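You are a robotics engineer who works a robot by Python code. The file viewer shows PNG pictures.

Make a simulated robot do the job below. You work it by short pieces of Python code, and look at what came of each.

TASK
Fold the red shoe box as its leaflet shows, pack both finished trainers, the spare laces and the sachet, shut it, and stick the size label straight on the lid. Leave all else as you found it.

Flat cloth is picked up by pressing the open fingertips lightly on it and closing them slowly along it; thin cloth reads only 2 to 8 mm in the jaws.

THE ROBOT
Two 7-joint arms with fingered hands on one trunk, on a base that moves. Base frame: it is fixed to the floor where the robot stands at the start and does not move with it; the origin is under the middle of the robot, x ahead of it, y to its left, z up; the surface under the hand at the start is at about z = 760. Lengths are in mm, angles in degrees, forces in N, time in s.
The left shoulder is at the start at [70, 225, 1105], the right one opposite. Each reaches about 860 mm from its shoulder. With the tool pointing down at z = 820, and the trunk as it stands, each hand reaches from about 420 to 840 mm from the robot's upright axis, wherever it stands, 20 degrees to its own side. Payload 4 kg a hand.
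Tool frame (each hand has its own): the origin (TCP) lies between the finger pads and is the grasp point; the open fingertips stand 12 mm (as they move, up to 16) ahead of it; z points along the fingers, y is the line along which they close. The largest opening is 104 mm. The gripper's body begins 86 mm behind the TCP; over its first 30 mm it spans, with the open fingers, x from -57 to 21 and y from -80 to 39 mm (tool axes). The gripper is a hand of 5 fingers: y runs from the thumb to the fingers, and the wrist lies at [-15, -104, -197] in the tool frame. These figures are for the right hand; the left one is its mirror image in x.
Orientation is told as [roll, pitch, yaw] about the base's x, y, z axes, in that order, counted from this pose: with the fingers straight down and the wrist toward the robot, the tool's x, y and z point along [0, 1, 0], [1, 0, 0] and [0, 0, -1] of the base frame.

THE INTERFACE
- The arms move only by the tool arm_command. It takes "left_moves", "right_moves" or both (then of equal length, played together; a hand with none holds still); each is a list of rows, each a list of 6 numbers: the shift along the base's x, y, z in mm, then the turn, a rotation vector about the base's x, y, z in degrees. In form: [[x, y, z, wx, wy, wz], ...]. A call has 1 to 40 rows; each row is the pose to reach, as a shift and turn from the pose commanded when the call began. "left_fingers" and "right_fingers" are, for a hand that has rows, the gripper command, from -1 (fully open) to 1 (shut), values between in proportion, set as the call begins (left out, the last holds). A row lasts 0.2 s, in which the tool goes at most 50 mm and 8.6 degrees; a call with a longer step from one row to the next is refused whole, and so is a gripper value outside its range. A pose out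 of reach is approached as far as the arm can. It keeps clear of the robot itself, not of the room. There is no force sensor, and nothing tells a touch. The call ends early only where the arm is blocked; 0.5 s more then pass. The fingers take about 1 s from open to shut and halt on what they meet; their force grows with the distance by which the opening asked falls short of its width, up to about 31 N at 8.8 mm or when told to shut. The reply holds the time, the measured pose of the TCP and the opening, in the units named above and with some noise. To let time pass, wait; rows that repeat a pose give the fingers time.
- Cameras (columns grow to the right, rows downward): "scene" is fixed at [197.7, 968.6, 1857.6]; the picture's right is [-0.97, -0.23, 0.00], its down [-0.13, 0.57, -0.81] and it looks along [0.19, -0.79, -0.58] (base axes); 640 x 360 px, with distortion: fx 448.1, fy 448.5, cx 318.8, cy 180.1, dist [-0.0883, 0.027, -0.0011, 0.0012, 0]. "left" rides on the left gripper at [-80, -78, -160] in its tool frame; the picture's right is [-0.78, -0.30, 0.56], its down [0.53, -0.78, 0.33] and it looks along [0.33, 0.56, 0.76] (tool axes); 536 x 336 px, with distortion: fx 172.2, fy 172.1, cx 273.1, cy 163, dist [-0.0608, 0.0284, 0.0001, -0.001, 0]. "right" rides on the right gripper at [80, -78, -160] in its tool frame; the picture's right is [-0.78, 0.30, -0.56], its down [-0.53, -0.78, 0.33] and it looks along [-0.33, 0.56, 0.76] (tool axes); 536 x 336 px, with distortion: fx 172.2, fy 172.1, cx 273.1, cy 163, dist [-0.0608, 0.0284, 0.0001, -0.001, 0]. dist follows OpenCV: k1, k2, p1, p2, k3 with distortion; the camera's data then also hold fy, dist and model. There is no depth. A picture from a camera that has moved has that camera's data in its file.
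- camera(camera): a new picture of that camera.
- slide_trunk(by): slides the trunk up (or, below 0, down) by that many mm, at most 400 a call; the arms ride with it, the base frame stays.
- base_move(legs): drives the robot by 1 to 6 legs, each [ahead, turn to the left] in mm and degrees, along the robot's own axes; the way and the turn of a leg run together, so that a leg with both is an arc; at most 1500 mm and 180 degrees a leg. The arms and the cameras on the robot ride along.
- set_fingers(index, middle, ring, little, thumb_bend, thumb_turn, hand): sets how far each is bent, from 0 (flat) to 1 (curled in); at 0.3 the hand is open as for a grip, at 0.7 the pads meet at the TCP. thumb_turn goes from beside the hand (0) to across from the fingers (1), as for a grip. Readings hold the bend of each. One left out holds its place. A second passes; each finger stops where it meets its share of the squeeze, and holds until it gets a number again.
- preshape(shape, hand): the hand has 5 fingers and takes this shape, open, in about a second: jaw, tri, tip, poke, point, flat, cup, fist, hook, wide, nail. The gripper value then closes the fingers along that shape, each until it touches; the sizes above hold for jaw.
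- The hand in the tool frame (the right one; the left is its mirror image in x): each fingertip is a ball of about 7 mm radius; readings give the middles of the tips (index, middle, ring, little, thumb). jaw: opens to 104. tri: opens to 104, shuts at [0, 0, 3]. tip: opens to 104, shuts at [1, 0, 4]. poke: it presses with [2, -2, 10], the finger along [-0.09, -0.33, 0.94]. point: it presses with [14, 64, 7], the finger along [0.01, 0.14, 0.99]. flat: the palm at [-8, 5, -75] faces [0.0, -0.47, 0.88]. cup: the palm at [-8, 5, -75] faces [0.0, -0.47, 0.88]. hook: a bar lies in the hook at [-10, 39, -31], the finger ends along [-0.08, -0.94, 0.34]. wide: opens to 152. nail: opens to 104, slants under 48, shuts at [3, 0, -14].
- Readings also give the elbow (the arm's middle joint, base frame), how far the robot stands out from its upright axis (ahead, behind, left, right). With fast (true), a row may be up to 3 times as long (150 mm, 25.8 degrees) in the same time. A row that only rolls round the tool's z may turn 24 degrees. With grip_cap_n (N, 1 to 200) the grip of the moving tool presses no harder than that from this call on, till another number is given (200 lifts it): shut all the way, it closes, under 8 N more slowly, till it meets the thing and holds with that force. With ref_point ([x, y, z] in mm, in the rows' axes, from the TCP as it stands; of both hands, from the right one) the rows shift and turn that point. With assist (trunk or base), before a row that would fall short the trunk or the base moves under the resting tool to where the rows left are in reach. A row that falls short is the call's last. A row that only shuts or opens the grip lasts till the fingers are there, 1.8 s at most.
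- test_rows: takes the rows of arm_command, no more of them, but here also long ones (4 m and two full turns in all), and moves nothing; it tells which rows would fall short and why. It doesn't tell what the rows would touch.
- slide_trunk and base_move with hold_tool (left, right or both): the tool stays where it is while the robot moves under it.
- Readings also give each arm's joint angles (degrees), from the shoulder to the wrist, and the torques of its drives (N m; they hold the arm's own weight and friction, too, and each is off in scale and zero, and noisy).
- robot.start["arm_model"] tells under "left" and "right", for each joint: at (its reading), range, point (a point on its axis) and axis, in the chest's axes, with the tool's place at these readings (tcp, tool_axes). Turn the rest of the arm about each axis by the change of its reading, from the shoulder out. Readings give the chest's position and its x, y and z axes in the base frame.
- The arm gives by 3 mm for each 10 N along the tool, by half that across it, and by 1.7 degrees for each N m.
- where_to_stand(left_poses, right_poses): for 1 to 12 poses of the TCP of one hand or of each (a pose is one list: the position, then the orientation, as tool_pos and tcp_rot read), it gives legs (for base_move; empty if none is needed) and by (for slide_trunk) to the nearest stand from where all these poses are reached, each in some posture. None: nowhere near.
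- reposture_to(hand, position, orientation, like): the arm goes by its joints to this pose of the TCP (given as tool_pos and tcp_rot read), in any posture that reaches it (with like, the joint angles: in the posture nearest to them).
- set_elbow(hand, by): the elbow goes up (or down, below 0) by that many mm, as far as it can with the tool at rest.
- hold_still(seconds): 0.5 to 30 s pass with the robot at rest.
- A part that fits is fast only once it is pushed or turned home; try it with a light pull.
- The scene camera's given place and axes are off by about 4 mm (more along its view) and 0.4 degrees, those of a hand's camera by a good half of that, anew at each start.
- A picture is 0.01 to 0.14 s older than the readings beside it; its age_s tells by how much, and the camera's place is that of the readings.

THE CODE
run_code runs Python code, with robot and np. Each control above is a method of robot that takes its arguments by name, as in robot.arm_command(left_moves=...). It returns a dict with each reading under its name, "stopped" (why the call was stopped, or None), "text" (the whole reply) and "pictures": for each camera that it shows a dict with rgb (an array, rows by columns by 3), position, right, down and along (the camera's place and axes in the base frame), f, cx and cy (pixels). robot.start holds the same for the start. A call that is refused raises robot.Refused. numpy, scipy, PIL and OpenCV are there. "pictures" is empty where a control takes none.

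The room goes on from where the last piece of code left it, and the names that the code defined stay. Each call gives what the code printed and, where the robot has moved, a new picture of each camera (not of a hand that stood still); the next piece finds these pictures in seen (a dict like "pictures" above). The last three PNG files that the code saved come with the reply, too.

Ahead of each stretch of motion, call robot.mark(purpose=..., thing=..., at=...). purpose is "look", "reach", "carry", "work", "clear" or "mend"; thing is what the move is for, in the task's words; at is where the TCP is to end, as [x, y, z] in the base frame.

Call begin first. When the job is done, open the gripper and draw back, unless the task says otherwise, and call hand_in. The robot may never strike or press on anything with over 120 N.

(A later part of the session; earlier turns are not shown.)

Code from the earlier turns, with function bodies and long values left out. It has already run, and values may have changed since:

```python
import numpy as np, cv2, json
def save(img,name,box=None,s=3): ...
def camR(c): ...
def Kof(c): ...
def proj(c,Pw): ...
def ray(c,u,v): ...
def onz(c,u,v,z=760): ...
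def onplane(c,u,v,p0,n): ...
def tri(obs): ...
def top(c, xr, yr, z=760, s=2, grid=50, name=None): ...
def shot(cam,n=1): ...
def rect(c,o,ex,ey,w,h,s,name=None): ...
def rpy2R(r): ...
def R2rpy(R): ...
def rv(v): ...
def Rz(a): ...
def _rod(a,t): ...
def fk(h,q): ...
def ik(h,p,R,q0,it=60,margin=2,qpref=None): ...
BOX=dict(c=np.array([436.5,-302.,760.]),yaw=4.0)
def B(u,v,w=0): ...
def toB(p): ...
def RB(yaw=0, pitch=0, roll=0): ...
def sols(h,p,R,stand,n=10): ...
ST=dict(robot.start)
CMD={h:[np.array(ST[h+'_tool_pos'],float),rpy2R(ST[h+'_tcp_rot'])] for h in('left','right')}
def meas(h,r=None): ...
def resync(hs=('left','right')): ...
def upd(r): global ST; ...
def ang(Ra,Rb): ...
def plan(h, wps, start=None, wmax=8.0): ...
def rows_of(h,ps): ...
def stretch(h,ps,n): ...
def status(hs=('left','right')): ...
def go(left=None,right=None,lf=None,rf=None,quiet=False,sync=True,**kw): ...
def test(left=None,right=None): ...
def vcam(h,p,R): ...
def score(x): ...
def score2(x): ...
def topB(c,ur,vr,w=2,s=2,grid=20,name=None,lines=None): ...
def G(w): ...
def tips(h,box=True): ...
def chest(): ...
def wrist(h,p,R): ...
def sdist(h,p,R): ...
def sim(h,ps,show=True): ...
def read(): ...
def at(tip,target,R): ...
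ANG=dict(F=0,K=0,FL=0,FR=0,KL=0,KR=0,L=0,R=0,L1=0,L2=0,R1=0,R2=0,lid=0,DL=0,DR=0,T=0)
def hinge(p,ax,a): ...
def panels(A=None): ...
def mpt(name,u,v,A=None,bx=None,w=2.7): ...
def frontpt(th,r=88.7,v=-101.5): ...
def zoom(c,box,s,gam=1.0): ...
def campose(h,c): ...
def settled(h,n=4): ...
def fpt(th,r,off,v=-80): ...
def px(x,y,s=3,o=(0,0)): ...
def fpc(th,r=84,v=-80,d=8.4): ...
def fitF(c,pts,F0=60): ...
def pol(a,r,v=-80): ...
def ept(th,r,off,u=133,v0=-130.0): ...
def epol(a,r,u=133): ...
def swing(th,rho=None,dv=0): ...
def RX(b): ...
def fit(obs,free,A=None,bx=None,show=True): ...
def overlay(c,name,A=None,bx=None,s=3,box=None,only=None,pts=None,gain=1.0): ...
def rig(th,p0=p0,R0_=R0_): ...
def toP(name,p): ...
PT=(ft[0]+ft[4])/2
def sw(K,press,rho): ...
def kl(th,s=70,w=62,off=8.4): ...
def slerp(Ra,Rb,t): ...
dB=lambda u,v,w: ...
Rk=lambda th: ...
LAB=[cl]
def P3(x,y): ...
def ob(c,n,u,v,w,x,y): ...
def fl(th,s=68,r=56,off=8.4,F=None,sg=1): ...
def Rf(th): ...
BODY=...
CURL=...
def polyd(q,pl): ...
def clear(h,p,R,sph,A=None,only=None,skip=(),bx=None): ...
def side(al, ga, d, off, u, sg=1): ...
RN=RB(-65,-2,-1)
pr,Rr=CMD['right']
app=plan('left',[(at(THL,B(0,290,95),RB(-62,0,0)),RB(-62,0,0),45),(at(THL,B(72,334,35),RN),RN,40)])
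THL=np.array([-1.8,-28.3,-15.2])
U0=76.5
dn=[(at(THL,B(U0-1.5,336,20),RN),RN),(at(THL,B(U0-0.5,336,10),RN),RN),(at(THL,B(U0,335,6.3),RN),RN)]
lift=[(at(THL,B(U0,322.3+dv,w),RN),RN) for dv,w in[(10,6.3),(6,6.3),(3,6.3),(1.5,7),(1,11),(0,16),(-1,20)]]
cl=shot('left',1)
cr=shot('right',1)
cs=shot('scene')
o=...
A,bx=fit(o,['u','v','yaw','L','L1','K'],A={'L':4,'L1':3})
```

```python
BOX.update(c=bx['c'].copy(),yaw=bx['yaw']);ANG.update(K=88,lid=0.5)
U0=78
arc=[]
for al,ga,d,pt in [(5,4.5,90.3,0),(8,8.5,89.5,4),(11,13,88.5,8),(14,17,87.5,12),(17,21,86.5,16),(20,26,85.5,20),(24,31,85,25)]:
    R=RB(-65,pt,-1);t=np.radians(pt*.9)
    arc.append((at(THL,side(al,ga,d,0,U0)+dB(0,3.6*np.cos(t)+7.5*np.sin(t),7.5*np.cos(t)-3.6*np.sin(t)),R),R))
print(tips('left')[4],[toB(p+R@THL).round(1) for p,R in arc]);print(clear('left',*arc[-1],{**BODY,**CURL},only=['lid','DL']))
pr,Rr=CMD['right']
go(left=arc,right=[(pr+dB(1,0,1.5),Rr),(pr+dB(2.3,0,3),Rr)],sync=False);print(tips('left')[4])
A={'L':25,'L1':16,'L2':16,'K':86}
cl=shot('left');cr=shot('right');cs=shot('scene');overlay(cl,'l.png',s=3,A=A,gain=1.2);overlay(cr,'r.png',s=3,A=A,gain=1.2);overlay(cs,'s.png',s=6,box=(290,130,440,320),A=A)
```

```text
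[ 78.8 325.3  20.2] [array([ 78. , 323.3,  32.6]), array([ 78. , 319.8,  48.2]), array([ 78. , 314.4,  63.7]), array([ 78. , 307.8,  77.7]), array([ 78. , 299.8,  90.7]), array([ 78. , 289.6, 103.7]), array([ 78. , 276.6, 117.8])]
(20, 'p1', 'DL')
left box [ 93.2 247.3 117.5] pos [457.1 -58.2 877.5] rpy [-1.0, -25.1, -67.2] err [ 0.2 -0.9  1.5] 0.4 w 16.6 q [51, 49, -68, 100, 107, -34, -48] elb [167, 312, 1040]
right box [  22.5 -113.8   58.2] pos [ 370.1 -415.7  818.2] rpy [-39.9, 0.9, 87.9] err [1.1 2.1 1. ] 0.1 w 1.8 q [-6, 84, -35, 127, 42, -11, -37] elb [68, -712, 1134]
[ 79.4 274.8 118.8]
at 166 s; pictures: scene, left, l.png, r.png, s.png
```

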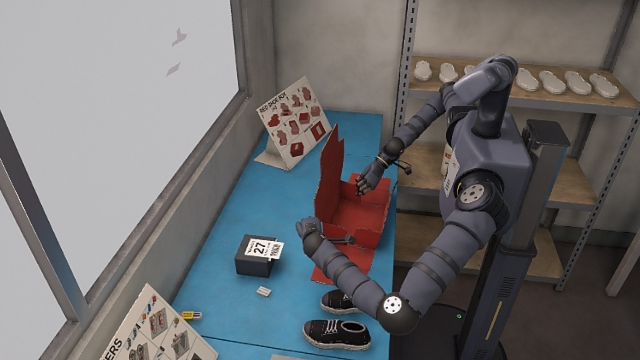

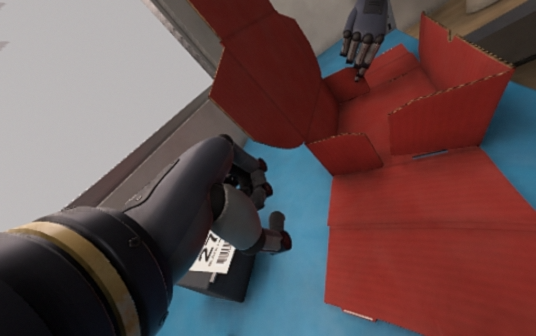

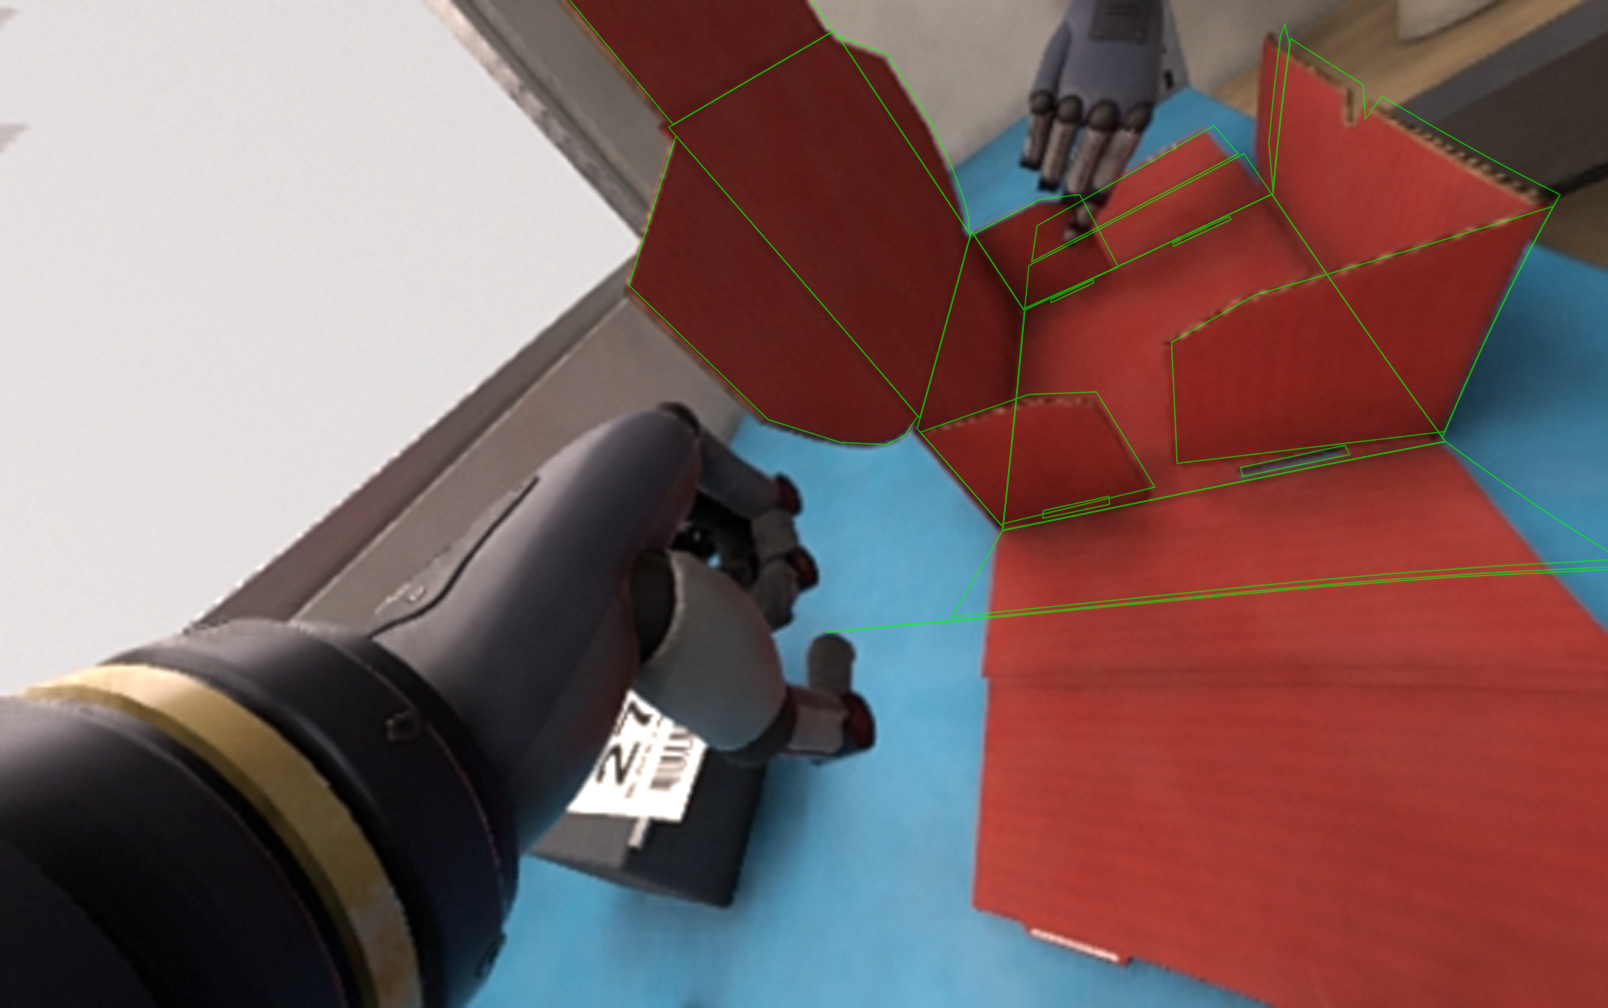

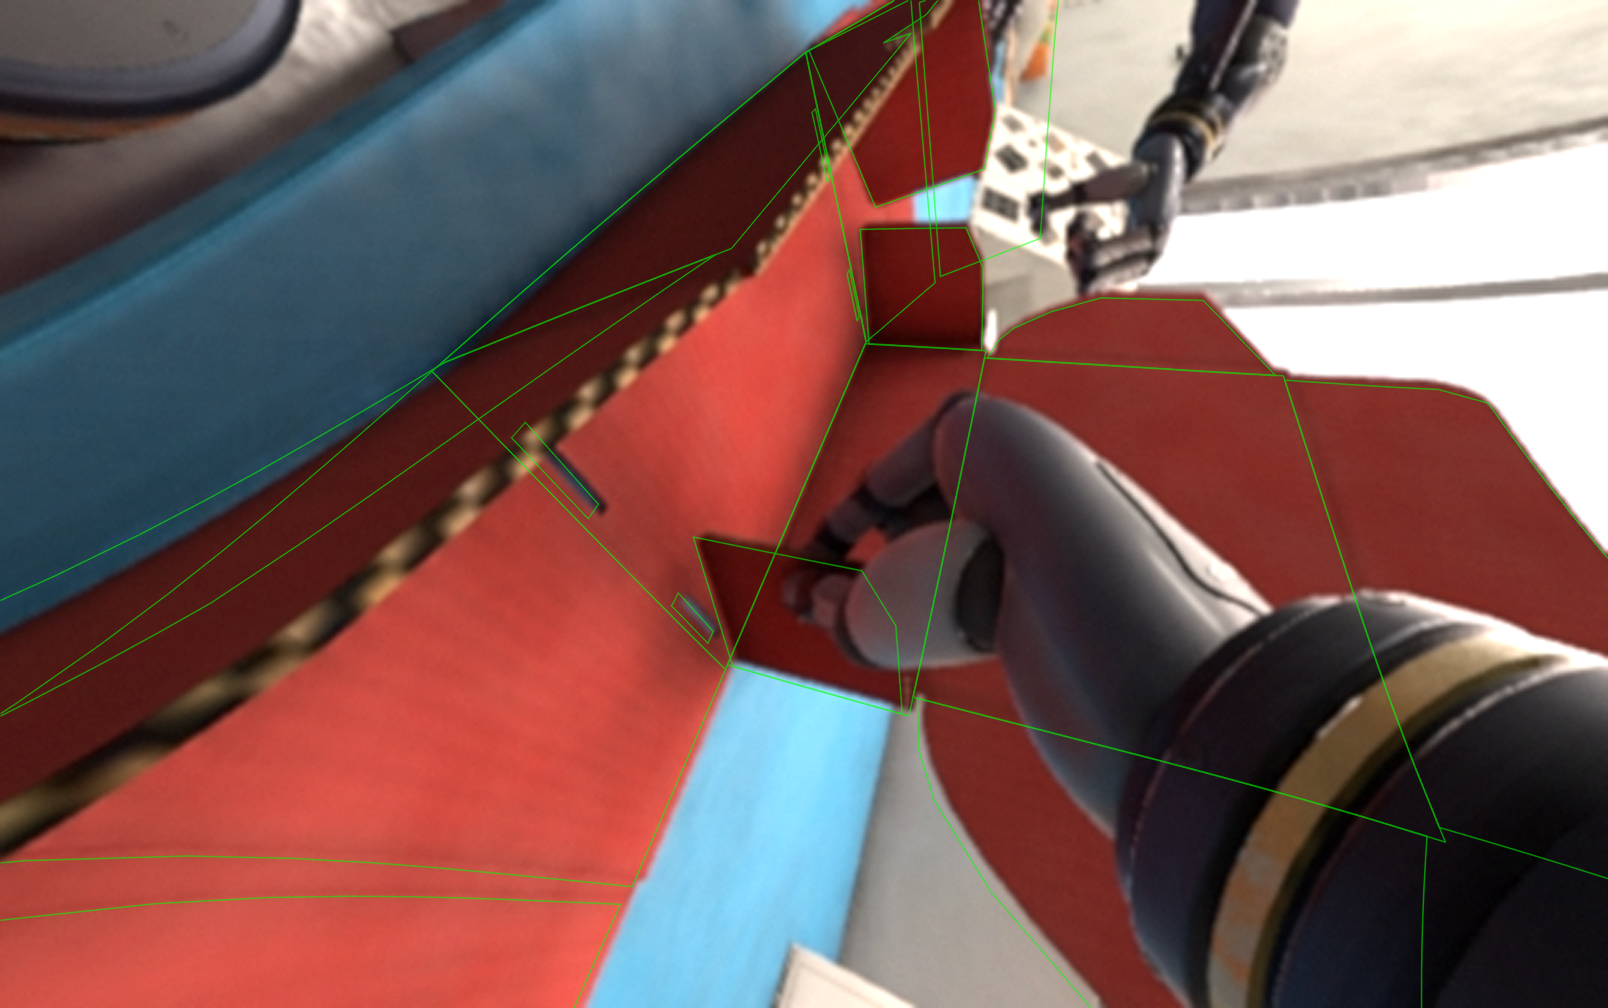

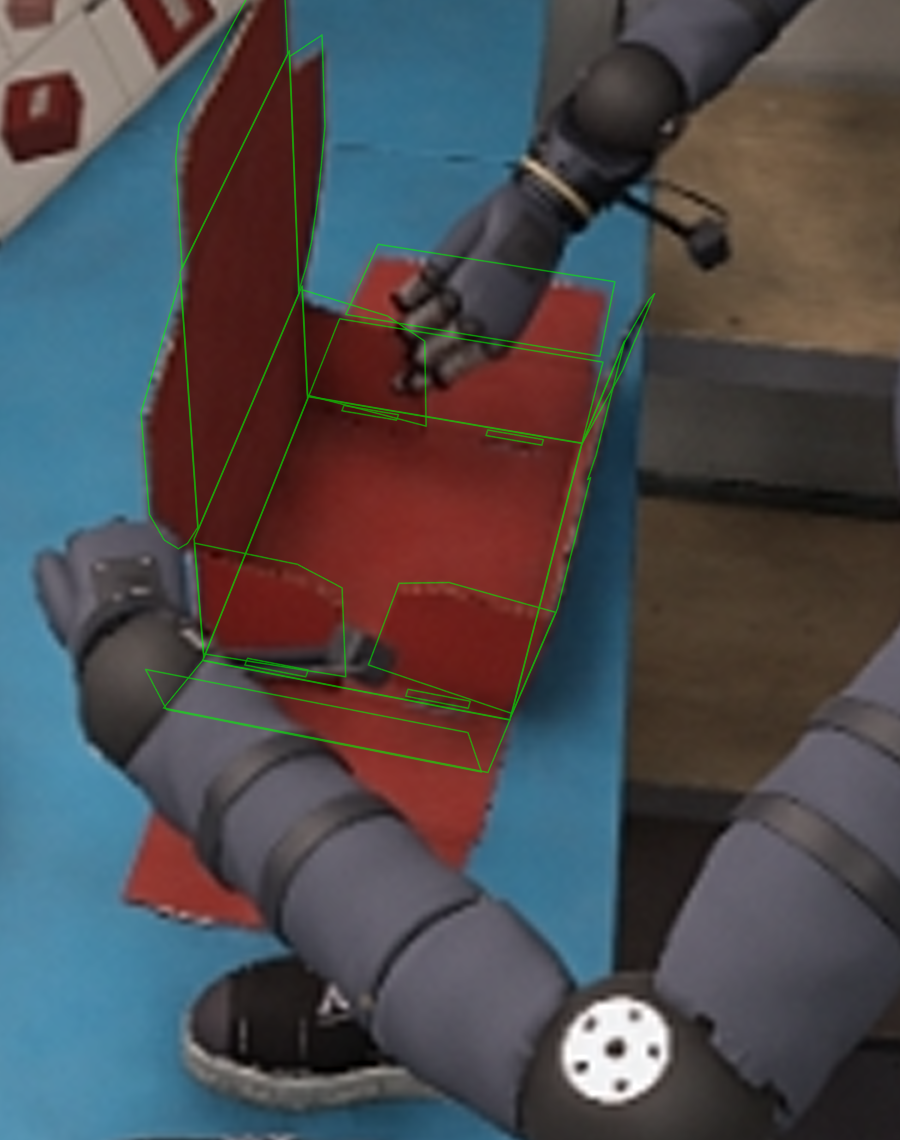

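```python
LAB.append(cl)
o=[ob(cl,'L',92,225,1.4,982,676),ob(cl,'base',92,133,1.4,1002,531),ob(cl,'base',-92,133,1.4,1443,441),ob(cl,'base',-30,127,1.4,1243,473),ob(cl,'base',-67,127,1.4,1346,451),
 ob(cl,'L2',86,322,1.4,973,906),ob(cl,'L2',30,322,1.4,1133,958),ob(cl,'K',183,130.5,1.4,917,427),ob(cl,'base',92,-130.5,2,1024,310),ob(cl,'F',-183,130.5,1.4,1549,199)]
A,bx=fit(o,['u','v','yaw','L','K','F'],A={'L':0})
A,bx=fit(o,['u','v','yaw','K','F'],A={'L':0})
BOX.update(c=bx['c'].copy(),yaw=bx['yaw'])
U0=76;Y=-112
RN=RB(Y,-2,1)
app=plan('left',[(at(THL,B(U0,330,85),RB(-85,14,0)),RB(-85,14,0),45),(at(THL,B(U0,338,30),RN),RN,30)])
dn=[(at(THL,B(U0,337,17),RN),RN),(at(THL,B(U0,336,9),RN),RN),(at(THL,B(U0,335,6.3),RN),RN)]
lift=[(at(THL,B(U0,322+dv,w),RN),RN) for dv,w in[(10,6.3),(6,6.3),(3,6.3),(1.5,7),(1,11),(0,16),(-1,20)]]
arc=[]
for al,ga,pt in [(3.5,7,-2),(5,11,-2),(6.5,15,-1),(8,19.5,1),(10,24,4),(12,29,8),(14,34,12),(16,39,17),(18,44,22)]:
    R=RB(Y,pt,1);t=np.radians((pt+2)*.9)
    arc.append((at(THL,side(al,ga,86.5,0,U0)+dB(0,3.6*np.cos(t)+7*np.sin(t),7*np.cos(t)-3.6*np.sin(t)),R),R))
print([toB(p+R@THL).round(1) for p,R in arc]);print([clear('left',p,R,{**BODY,**CURL},dict(K=92.4,lid=2),only=['lid','DL','T']) for p,R in arc[-3:]])
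_=sim('left',app+dn+lift+arc)
```

```text
{'u': 0.6, 'v': 1.1, 'yaw': 0.0, 'L': -0.5, 'K': 87.0, 'F': 78.3} c [ 353.5 -299.9  760. ] yaw -2.6 res [ 1.3 -0.9 -0.2  0.2  0.4  0.8 -0.9  0.2  0.1  0.2 -0.   0.   0.1 -0.4
  0.3  0.6 -0.3  0.4  0.   0.2]
{'u': 0.8, 'v': 1.2, 'yaw': 0.2, 'K': 87.0, 'F': 78.3} c [ 353.6 -299.9  760. ] yaw -2.4 res [ 1.2 -0.9 -0.2  0.3  0.5  0.7 -0.8  0.2  0.1  0.1 -0.3  0.1  0.1 -0.4
  0.3  0.7 -0.4  0.5  0.   0. ]
[array([ 76. , 319.4,  30.5]), array([ 76. , 317.3,  41.4]), array([ 76. , 314.4,  51.9]), array([ 76. , 310.5,  62.8]), array([ 76. , 305.1,  74.6]), array([ 76. , 298.3,  86.3]), array([ 76. , 290.3,  97.1]), array([ 76. , 281.4, 106.7]), array([ 76. , 271.6, 115.2])]
[(30, 'k3', 'DL'), (19, 'p3', 'DL'), (8, 'p3', 'DL')]
(461, 0, [52, 48, -67, 95, 111, -43, -58], [173, 308, 1042])
(505, 0, [56, 43, -70, 83, 112, -63, -75], [200, 288, 1045])
(527, 0, [59, 36, -77, 77, 103, -73, -88], [230, 256, 1043])
(537, 0, [58, 34, -78, 74, 102, -72, -90], [231, 248, 1033])
(536, 0, [58, 33, -78, 74, 102, -71, -89], [234, 244, 1032])
(531, 0, [58, 34, -78, 75, 102, -72, -87], [235, 245, 1036])
(521, 0, [60, 34, -78, 78, 102, -73, -84], [237, 250, 1046])
(519, 0, [61, 35, -75, 79, 108, -76, -84], [238, 252, 1051])
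(531, 0, [60, 33, -69, 75, 119, -79, -88], [240, 245, 1045])
(537, 0, [59, 32, -67, 74, 123, -81, -89], [241, 241, 1040])
at 166 s; pictures: none, as the robot has not moved
```

```python
pr,Rr=CMD['right']
robot.mark(purpose='mend',thing='red shoe box: left side wall up',at=arc[-1][0].round().tolist())
go(left=app+dn,right=[(pr+dB(-4,0,-12)*k/4,Rr) for k in (1,2,3,4)],sync=False);print(tips('left')[4])
cl=shot('left',1);overlay(cl,'l.png',s=3,A={'K':92},gain=1.2)
```

```text
left box [ 68.  308.4  -9. ] pos [434.7   5.4 751. ] rpy [0.8, 1.6, -114.2] err [ 0.5 -0.1  0.8] 0.5 w 16.4 q [58, 34, -77, 74, 102, -72, -89] elb [230, 250, 1031]
right box [  18.1 -114.6   50.2] pos [ 366.8 -415.1  810.2] rpy [-40.4, 0.6, 88.1] err [1.8 2.5 5. ] 0.6 w 1.8 q [-10, 83, -33, 127, 38, -10, -35] elb [67, -712, 1128]
[ 76.3 334.9   6.7]
at 168 s; pictures: scene, right, left, l.png
```

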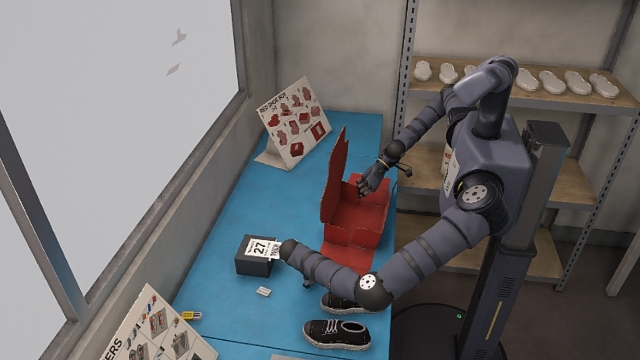

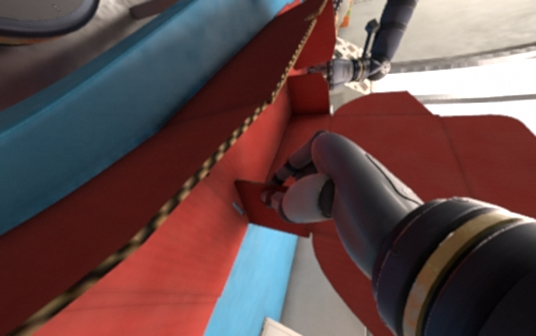

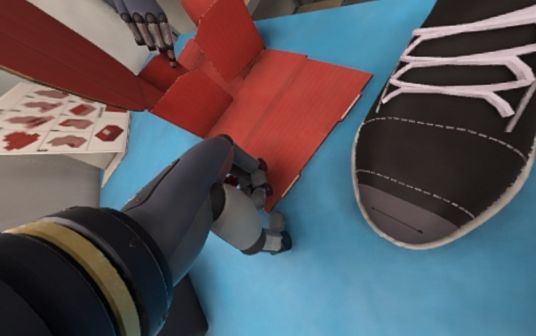

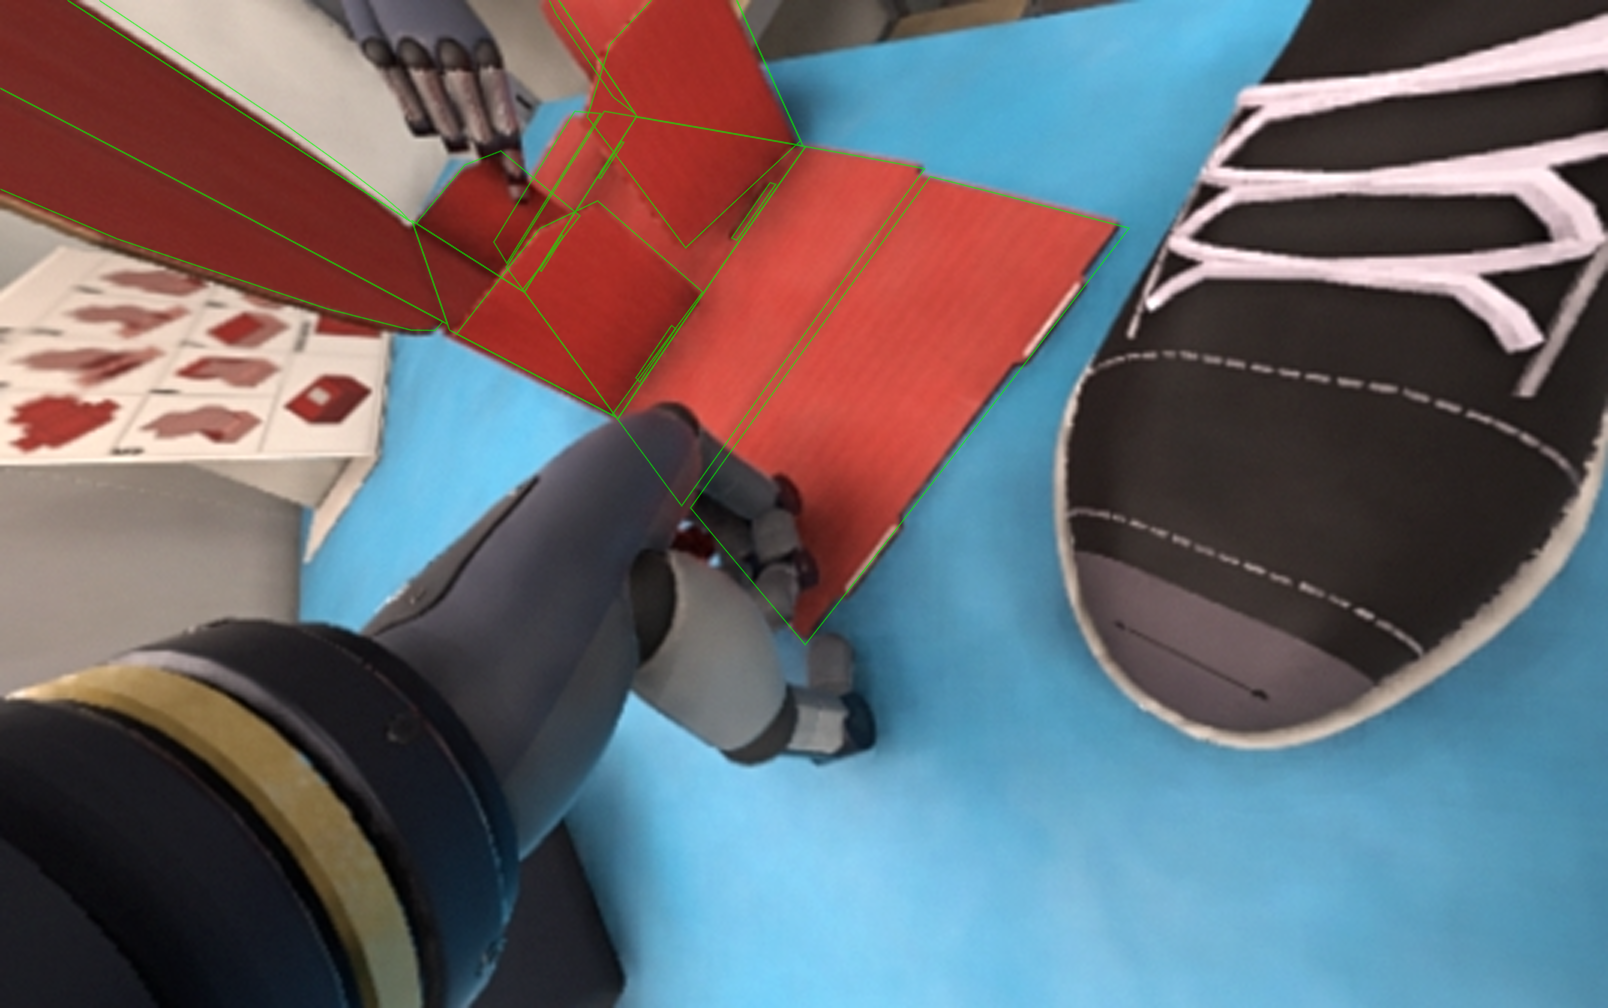

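```python
SH=[cl]
o=[ob(cl,'L2',-86,322,1.4,1121,224),ob(cl,'L2',86,322,1.4,803,636),ob(cl,'L',-92,225,1.4,921,165),ob(cl,'base',-92,133,1.4,803,146),ob(cl,'base',92,133,1.4,613,416),ob(cl,'L2',-30,322,1.4,1014,363),ob(cl,'L2',30,322,1.4,895,515)]
A,bx=fit(o,['u','v','yaw'],A={'L':0})
print(toB(mpt('L2',76,322,A,bx)).round(1))
BOX.update(c=bx['c'].copy(),yaw=bx['yaw'])
U0=75.5;RN=CMD['left'][1]
lift=[(at(THL,B(U0,322+dv,w),RN),RN) for dv,w in[(10,6.2),(6,6.2),(3,6.2),(1.5,7),(1,11),(0,16),(-1,20)]]
arc=[]
for al,ga,pt in [(3.5,7,-2),(5,11,-2),(6.5,15,-1),(8,19.5,1),(10,24,4),(12,29,8),(14,34,12),(16,39,17),(18,44,22)]:
    R=RB(Y,pt,1+max(0,pt)*.3);t=np.radians((pt+2)*.9)
    arc.append((at(THL,side(al,ga,86.5,0,U0)+dB(0,3.6*np.cos(t)+7*np.sin(t),7*np.cos(t)-3.6*np.sin(t)),R),R))
go(left=lift+arc);print(tips('left')[4]);status(('right',))
A={'L':19,'L1':23,'L2':23,'K':92}
cl=shot('left');cr=shot('right');cs=shot('scene');overlay(cl,'l.png',s=3,A=A,gain=1.2);overlay(cr,'r.png',s=3,A=A,gain=1.2);overlay(cs,'s.png',s=6,box=(290,130,440,320),A=A)
```

```text
{'u': -0.3, 'v': -3.0, 'yaw': 0.1} c [ 353.2 -302.8  760. ] yaw -2.4 res [-0.  -0.  -0.5  0.3 -0.3  0.4 -0.2 -0.4  1.  -0.  -0.8  1.1  1.5 -1.2]
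[ 75.3 319.1   2.7]
left box [ 66.9 240.2 112. ] pos [430.  -65.6 872. ] rpy [7.7, -22.3, -114.2] err [-0.2 -0.5 -0.1] 0.4 w 16.7 q [56, 36, -65, 80, 122, -74, -91] elb [224, 258, 1032]
[ 75.  270.9 114.8]
right box [  18.2 -111.5   51.8] pos [ 366.8 -415.   811.8] rpy [-40.4, 0.6, 88.1] err [1.8 2.6 6.6] 0.6 w 1.8 q [-10, 83, -33, 127, 37, -10, -35] elb [63, -713, 1125]
at 172 s; pictures: scene, left, l.png, r.png, s.png
```

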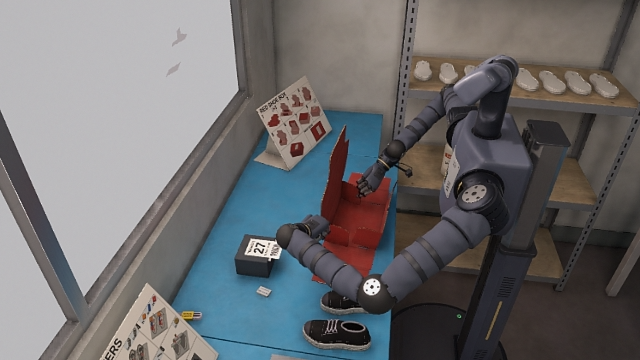

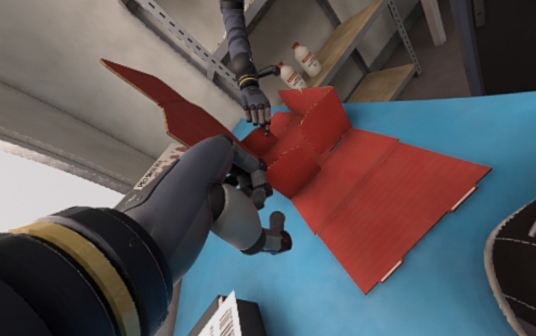

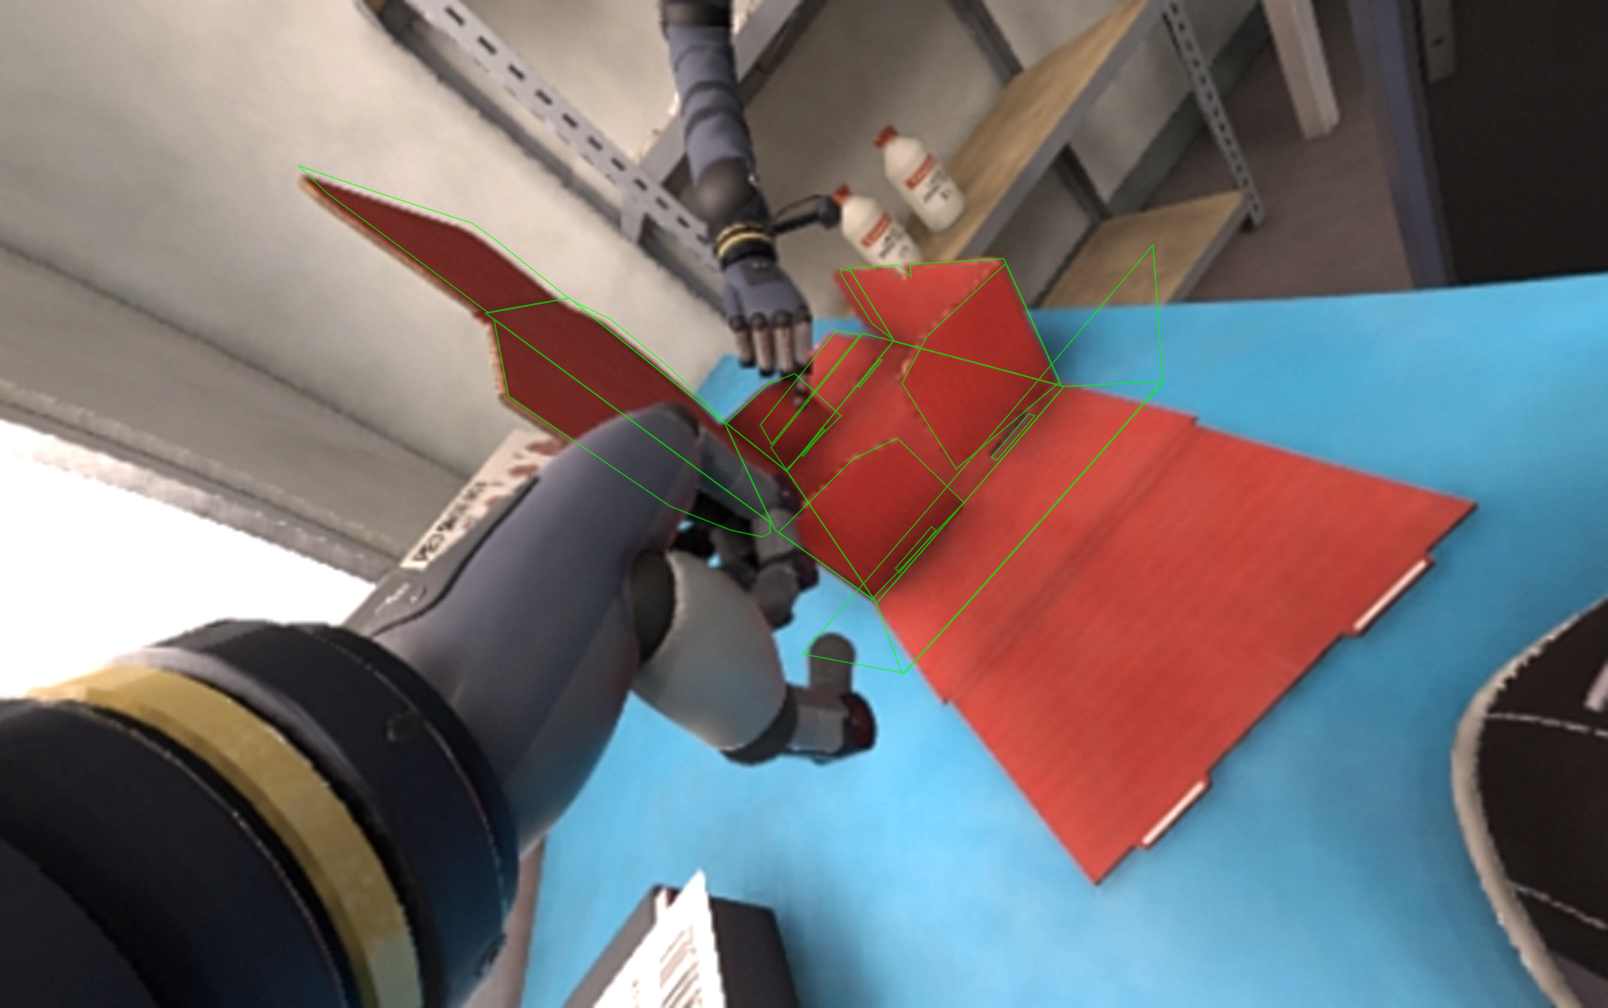

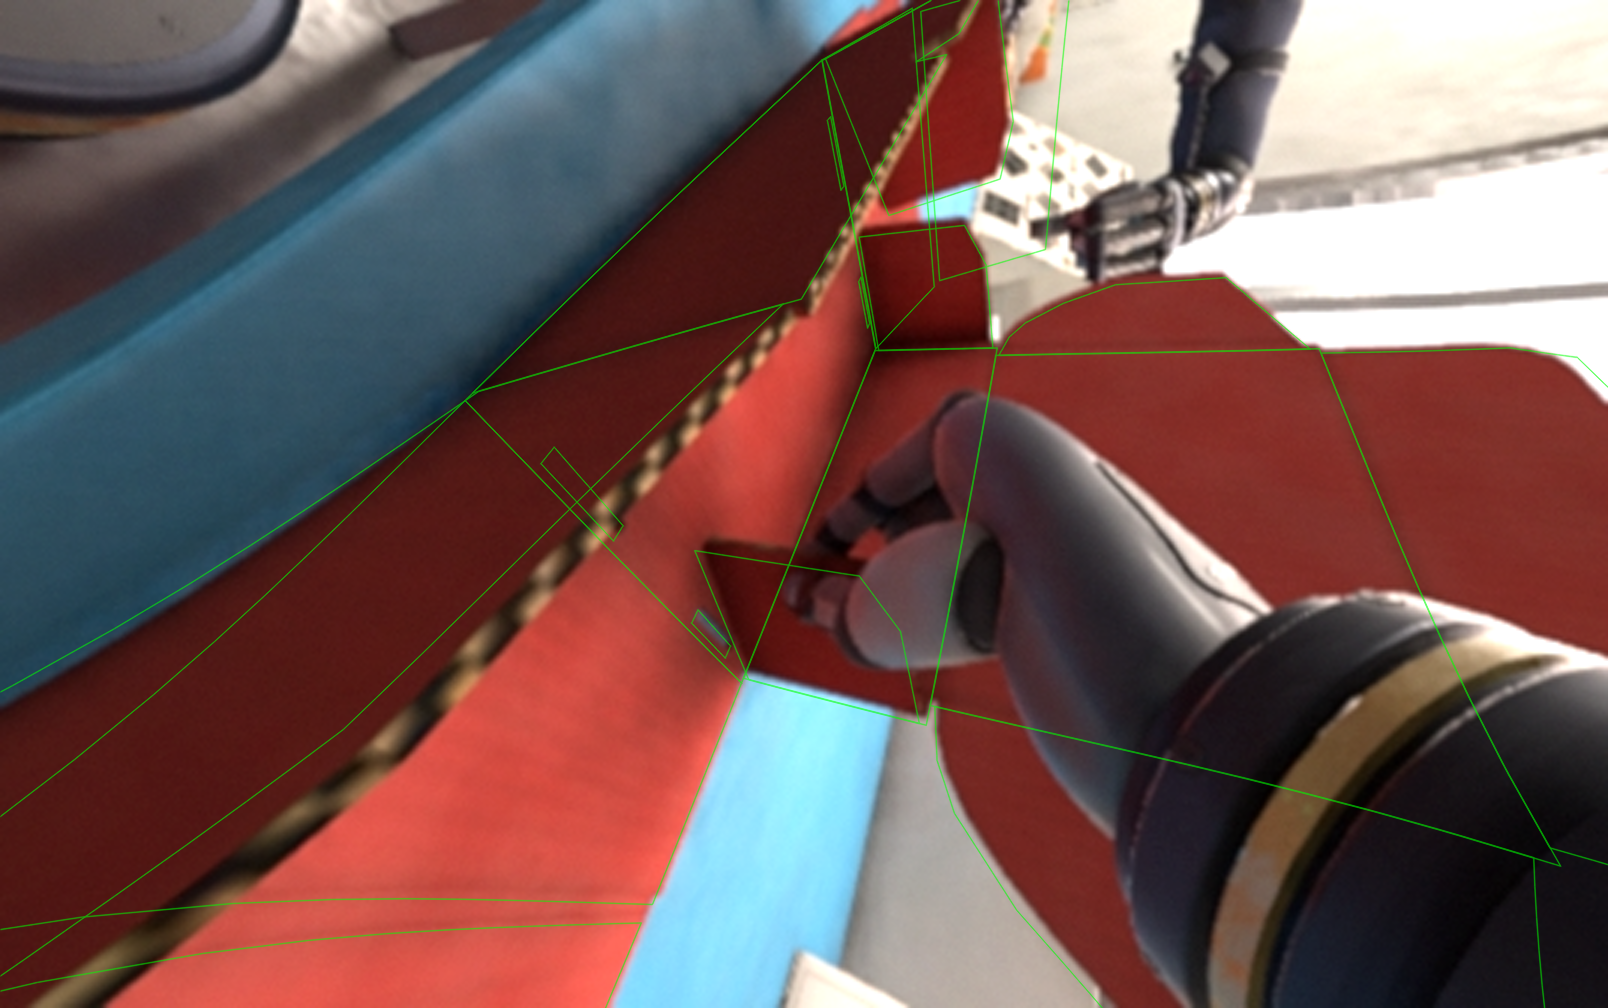

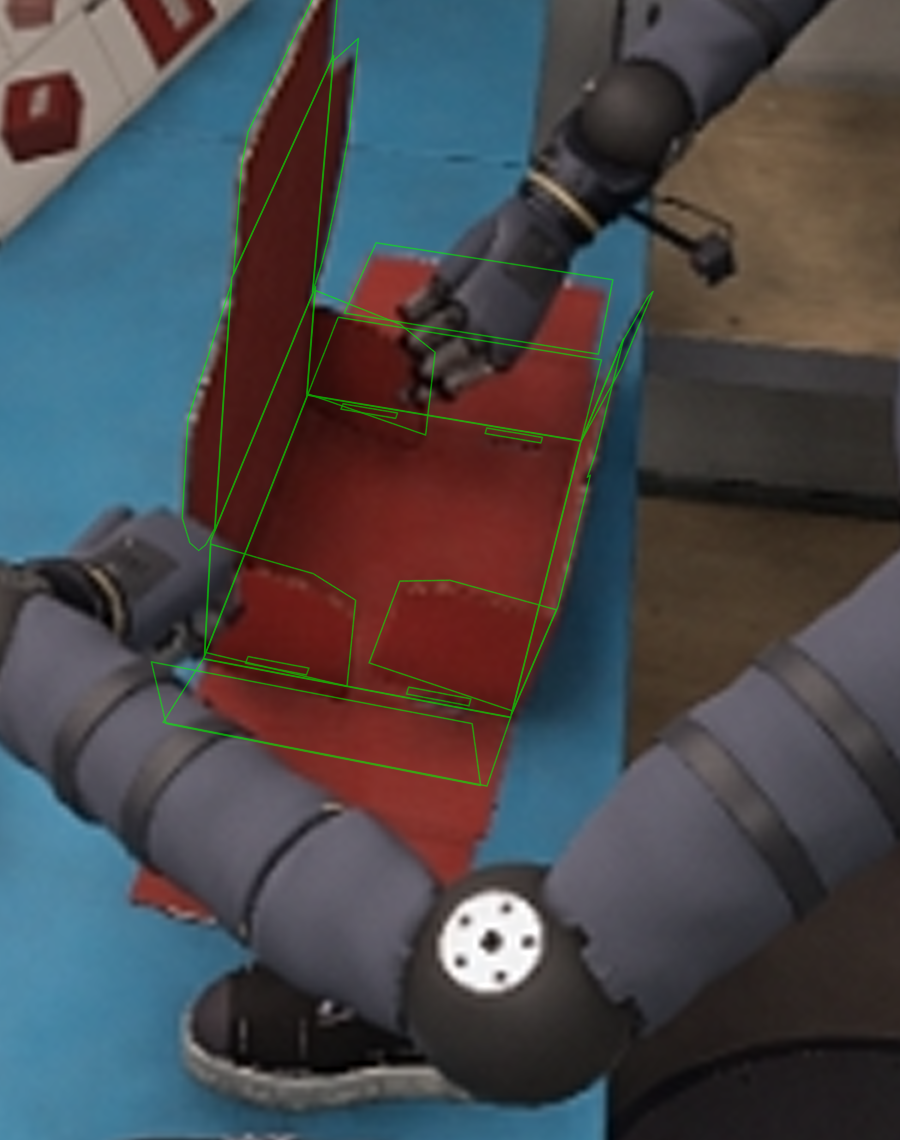

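```python
E=[onz(cl,*P3(x,y)) for x,y in[(1050,306),(1250,299),(1430,288),(1600,274)]]
print(np.round(E,0))
E2=[onz(SH[0],*P3(x,y)) for x,y in[(770,62),(1000,27),(1140,3)]];print(np.round(E2,0))
A,bx=fit([ob(cl,'L2',-86,322,1.4,1477,505),ob(cl,'L2',86,322,1.4,1097,884),ob(cl,'L',-92,225,1.4,1196,418),ob(cl,'base',-92,133,1.4,1060,386),ob(cl,'base',92,133,1.4,875,600),ob(cl,'L',92,225,1.4,944,703)],['u','v','yaw','L','L1'],A={'L':0})
print(mpt('L2',-86,322,A,bx).round(1))
im=top(cs,(120,480),(-330,180),760,2,'s.png')
```

```text
[[ 203. -238.  760.]
 [ 195.  -98.  760.]
 [ 191.  -35.  760.]
 [ 190.   -2.  760.]]
[[ 208. -262.  760.]
 [ 198.  -84.  760.]
 [ 195.  -25.  760.]]
{'u': 2.0, 'v': -1.3, 'yaw': 0.8, 'L': -0.2, 'L1': 0.2} c [ 355.2 -304.3  760. ] yaw -1.5 res [ 0.2  0.1 -0.2  0.  -0.8  0.5  0.2 -0.2  0.4  0.9  0.6 -0.9]
[277.8  19.9 762.2]
Traceback (most recent call last):
  File "code84", line 7, in <module>
    im=top(cs,(120,480),(-330,180),760,2,'s.png')
  File "code2", line 34, in top
    for x in range(int(np.ceil(xr[0]/grid))*grid,int(xr[1]),grid):
                               ~~~~~^~~~~
TypeError: unsupported operand type(s) for /: 'int' and 'str'
at 172 s; pictures: none, as the robot has not moved
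```

```python
print([onz(SH[0],*P3(x,y),z).round().tolist() for x,y,z in[(1058,470,775),(1075,385,775),(1160,235,785),(1250,90,800),(1250,746,775),(1100,660,775)]])
print([onz(cl,*P3(x,y),z).round().tolist() for x,y,z in[(1453,770,772),(1480,690,772),(1600,603,772)]])
BOX.update(c=np.array([354.0,-303.4,760.]),yaw=-2.0)
PV=meas('right')[0]+meas('right')[1]@PT;PV[2]=0;print(PV,toB(PV))
def rot(p,R,a): return (PV+Rz(a)@(p-PV),Rz(a)@R)
RD=RB(-110,0,0);VD=282
d0=plan('left',[(at(THL,B(104,VD+6,60),RB(-111,8,3)),RB(-111,8,3),35),(at(THL,B(102,VD,16),RD),RD,24),(at(THL,B(100,VD,6.2),RD),RD,6)])
pD=at(THL,B(93.5,VD,6.2),RD)
angs=[0,0.8,2.2,4,6,8,10,12,14,15.7,16.7,17.2]
dl=[rot(pD,RD,a) for a in angs]
dr=[CMD['right']]*len(d0)+[rot(*CMD['right'],a) for a in angs]
print([clear('left',p,R,{**BODY,**CURL},dict(K=92.4,lid=1),only=['lid','DL','T','K','KL']) for p,R in d0+dl[:1]])
print([(p+R@THL).round().tolist() for p,R in dl[::3]+dl[-1:]],[(p+R@np.array([-2,-55,-60.])).round().tolist() for p,R in dl[::3]+dl[-1:]])
_=sim('left',d0+dl);_=sim('right',dr)
```

```text
[[362.0, 58.0, 775.0], [339.0, 47.0, 775.0], [299.0, 47.0, 785.0], [272.0, 51.0, 800.0], [391.0, 121.0, 775.0], [396.0, 92.0, 775.0]]
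[[355.0, 54.0, 772.0], [334.0, 48.0, 772.0], [302.0, 50.0, 772.0]]
[ 368.7547196  -412.93618075    0.        ] [  18.568489   -108.95452198 -760.        ]
[(21, 'p3', 'DL'), (30, 'k3', 'DL'), (37, 'k2', 'DL'), (41, 'k3', 'DL'), (44, 'k3', 'DL'), (49, 'k3', 'DL'), (51, 'k3', 'DL'), (54, 'k3', 'DL'), (52, 'k3', 'DL')]
[[457.0, -25.0, 766.0], [430.0, -20.0, 766.0], [389.0, -15.0, 766.0], [349.0, -15.0, 766.0], [339.0, -16.0, 766.0]] [[467.0, -0.0, 811.0], [438.0, 6.0, 811.0], [394.0, 11.0, 811.0], [352.0, 11.0, 811.0], [341.0, 11.0, 811.0]]
(527, 0, [58, 34, -68, 77, 118, -75, -90], [233, 247, 1036])
(547, 0, [60, 30, -73, 70, 111, -75, -89], [250, 227, 1038])
(552, 0, [60, 27, -77, 68, 106, -72, -87], [255, 214, 1034])
(557, 0, [60, 26, -78, 67, 104, -71, -86], [257, 205, 1029])
(552, 0, [59, 27, -79, 68, 103, -70, -85], [253, 209, 1026])
(536, 0, [58, 30, -79, 74, 102, -68, -81], [243, 225, 1025])
(508, 0, [56, 34, -79, 82, 100, -63, -75], [226, 248, 1025])
(480, 0, [54, 39, -80, 90, 97, -58, -67], [208, 268, 1026])
(451, 0, [53, 43, -81, 98, 93, -54, -60], [191, 285, 1027])
(432, 0, [51, 45, -82, 102, 89, -51, -54], [180, 294, 1028])
(429, 0, [51, 45, -82, 103, 88, -51, -53], [178, 296, 1029])
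(327, 0, [-9, 83, -34, 126, 38, -11, -36], [64, -712, 1124])
(327, 0, [-9, 83, -34, 126, 38, -11, -36], [64, -712, 1124])
(327, 0, [-9, 83, -34, 126, 38, -11, -36], [64, -712, 1124])
(327, 0, [-9, 83, -34, 126, 38, -11, -36], [64, -712, 1124])
(327, 0, [-9, 83, -34, 126, 38, -11, -36], [64, -712, 1124])
(331, 0, [-1, 84, -42, 125, 48, -9, -46], [70, -713, 1132])
(339, 0, [12, 85, -56, 123, 78, -7, -77], [77, -713, 1139])
(348, 0, [13, 85, -55, 122, 107, -10, -107], [77, -713, 1139])
(356, 0, [11, 85, -52, 120, 119, -15, -121], [77, -712, 1137])
(362, 0, [11, 84, -51, 118, 123, -18, -127], [78, -712, 1135])
(364, 0, [11, 84, -50, 118, 124, -19, -128], [78, -712, 1134])
at 172 s; pictures: none, as the robot has not moved
```

```python
PV=B(92,-133,0);PV[2]=0
angs=[0,0.7,2,3.7,5.6,7.6,9.6,11.6,13.4,14.9,15.8,16.3]
dl=[rot(pD,RD,a) for a in angs]
robot.mark(purpose='mend',thing='red shoe box: turn its left side wall out over the table edge',at=dl[-1][0].round().tolist())
go(left=d0+dl);print(tips('left')[4]);status(('right',))
bx=dict(c=PV+Rz(16)@(BOX['c']-PV),yaw=BOX['yaw']+16);A={'K':92.5,'KR':120}
cl=shot('left');cr=shot('right');cs=shot('scene');overlay(cl,'l.png',s=3,A=A,bx=bx,gain=1.2);overlay(cr,'r.png',s=3,A=A,bx=bx,gain=1.2);overlay(cs,'s.png',s=6,box=(290,130,440,320),A=A,bx=bx)
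```

```text
left box [-21.3 237.5  -6.8] pos [341.  -65.3 753.2] rpy [-0.2, 0.0, -95.6] err [1.8 0.1 2.2] 0.2 w 16.3 q [52, 42, -84, 103, 87, -51, -51] elb [191, 285, 1026]
[-19.8 265.6   8.5]
right box [  14.8 -109.5   49.5] pos [ 365.  -413.4  809.5] rpy [-40.3, 0.5, 88.2] err [-0.   4.1  4.3] 0.7 w 1.6 q [-10, 83, -33, 127, 38, -10, -35] elb [64, -713, 1129]
at 176 s; pictures: scene, left, l.png, r.png, s.png
```

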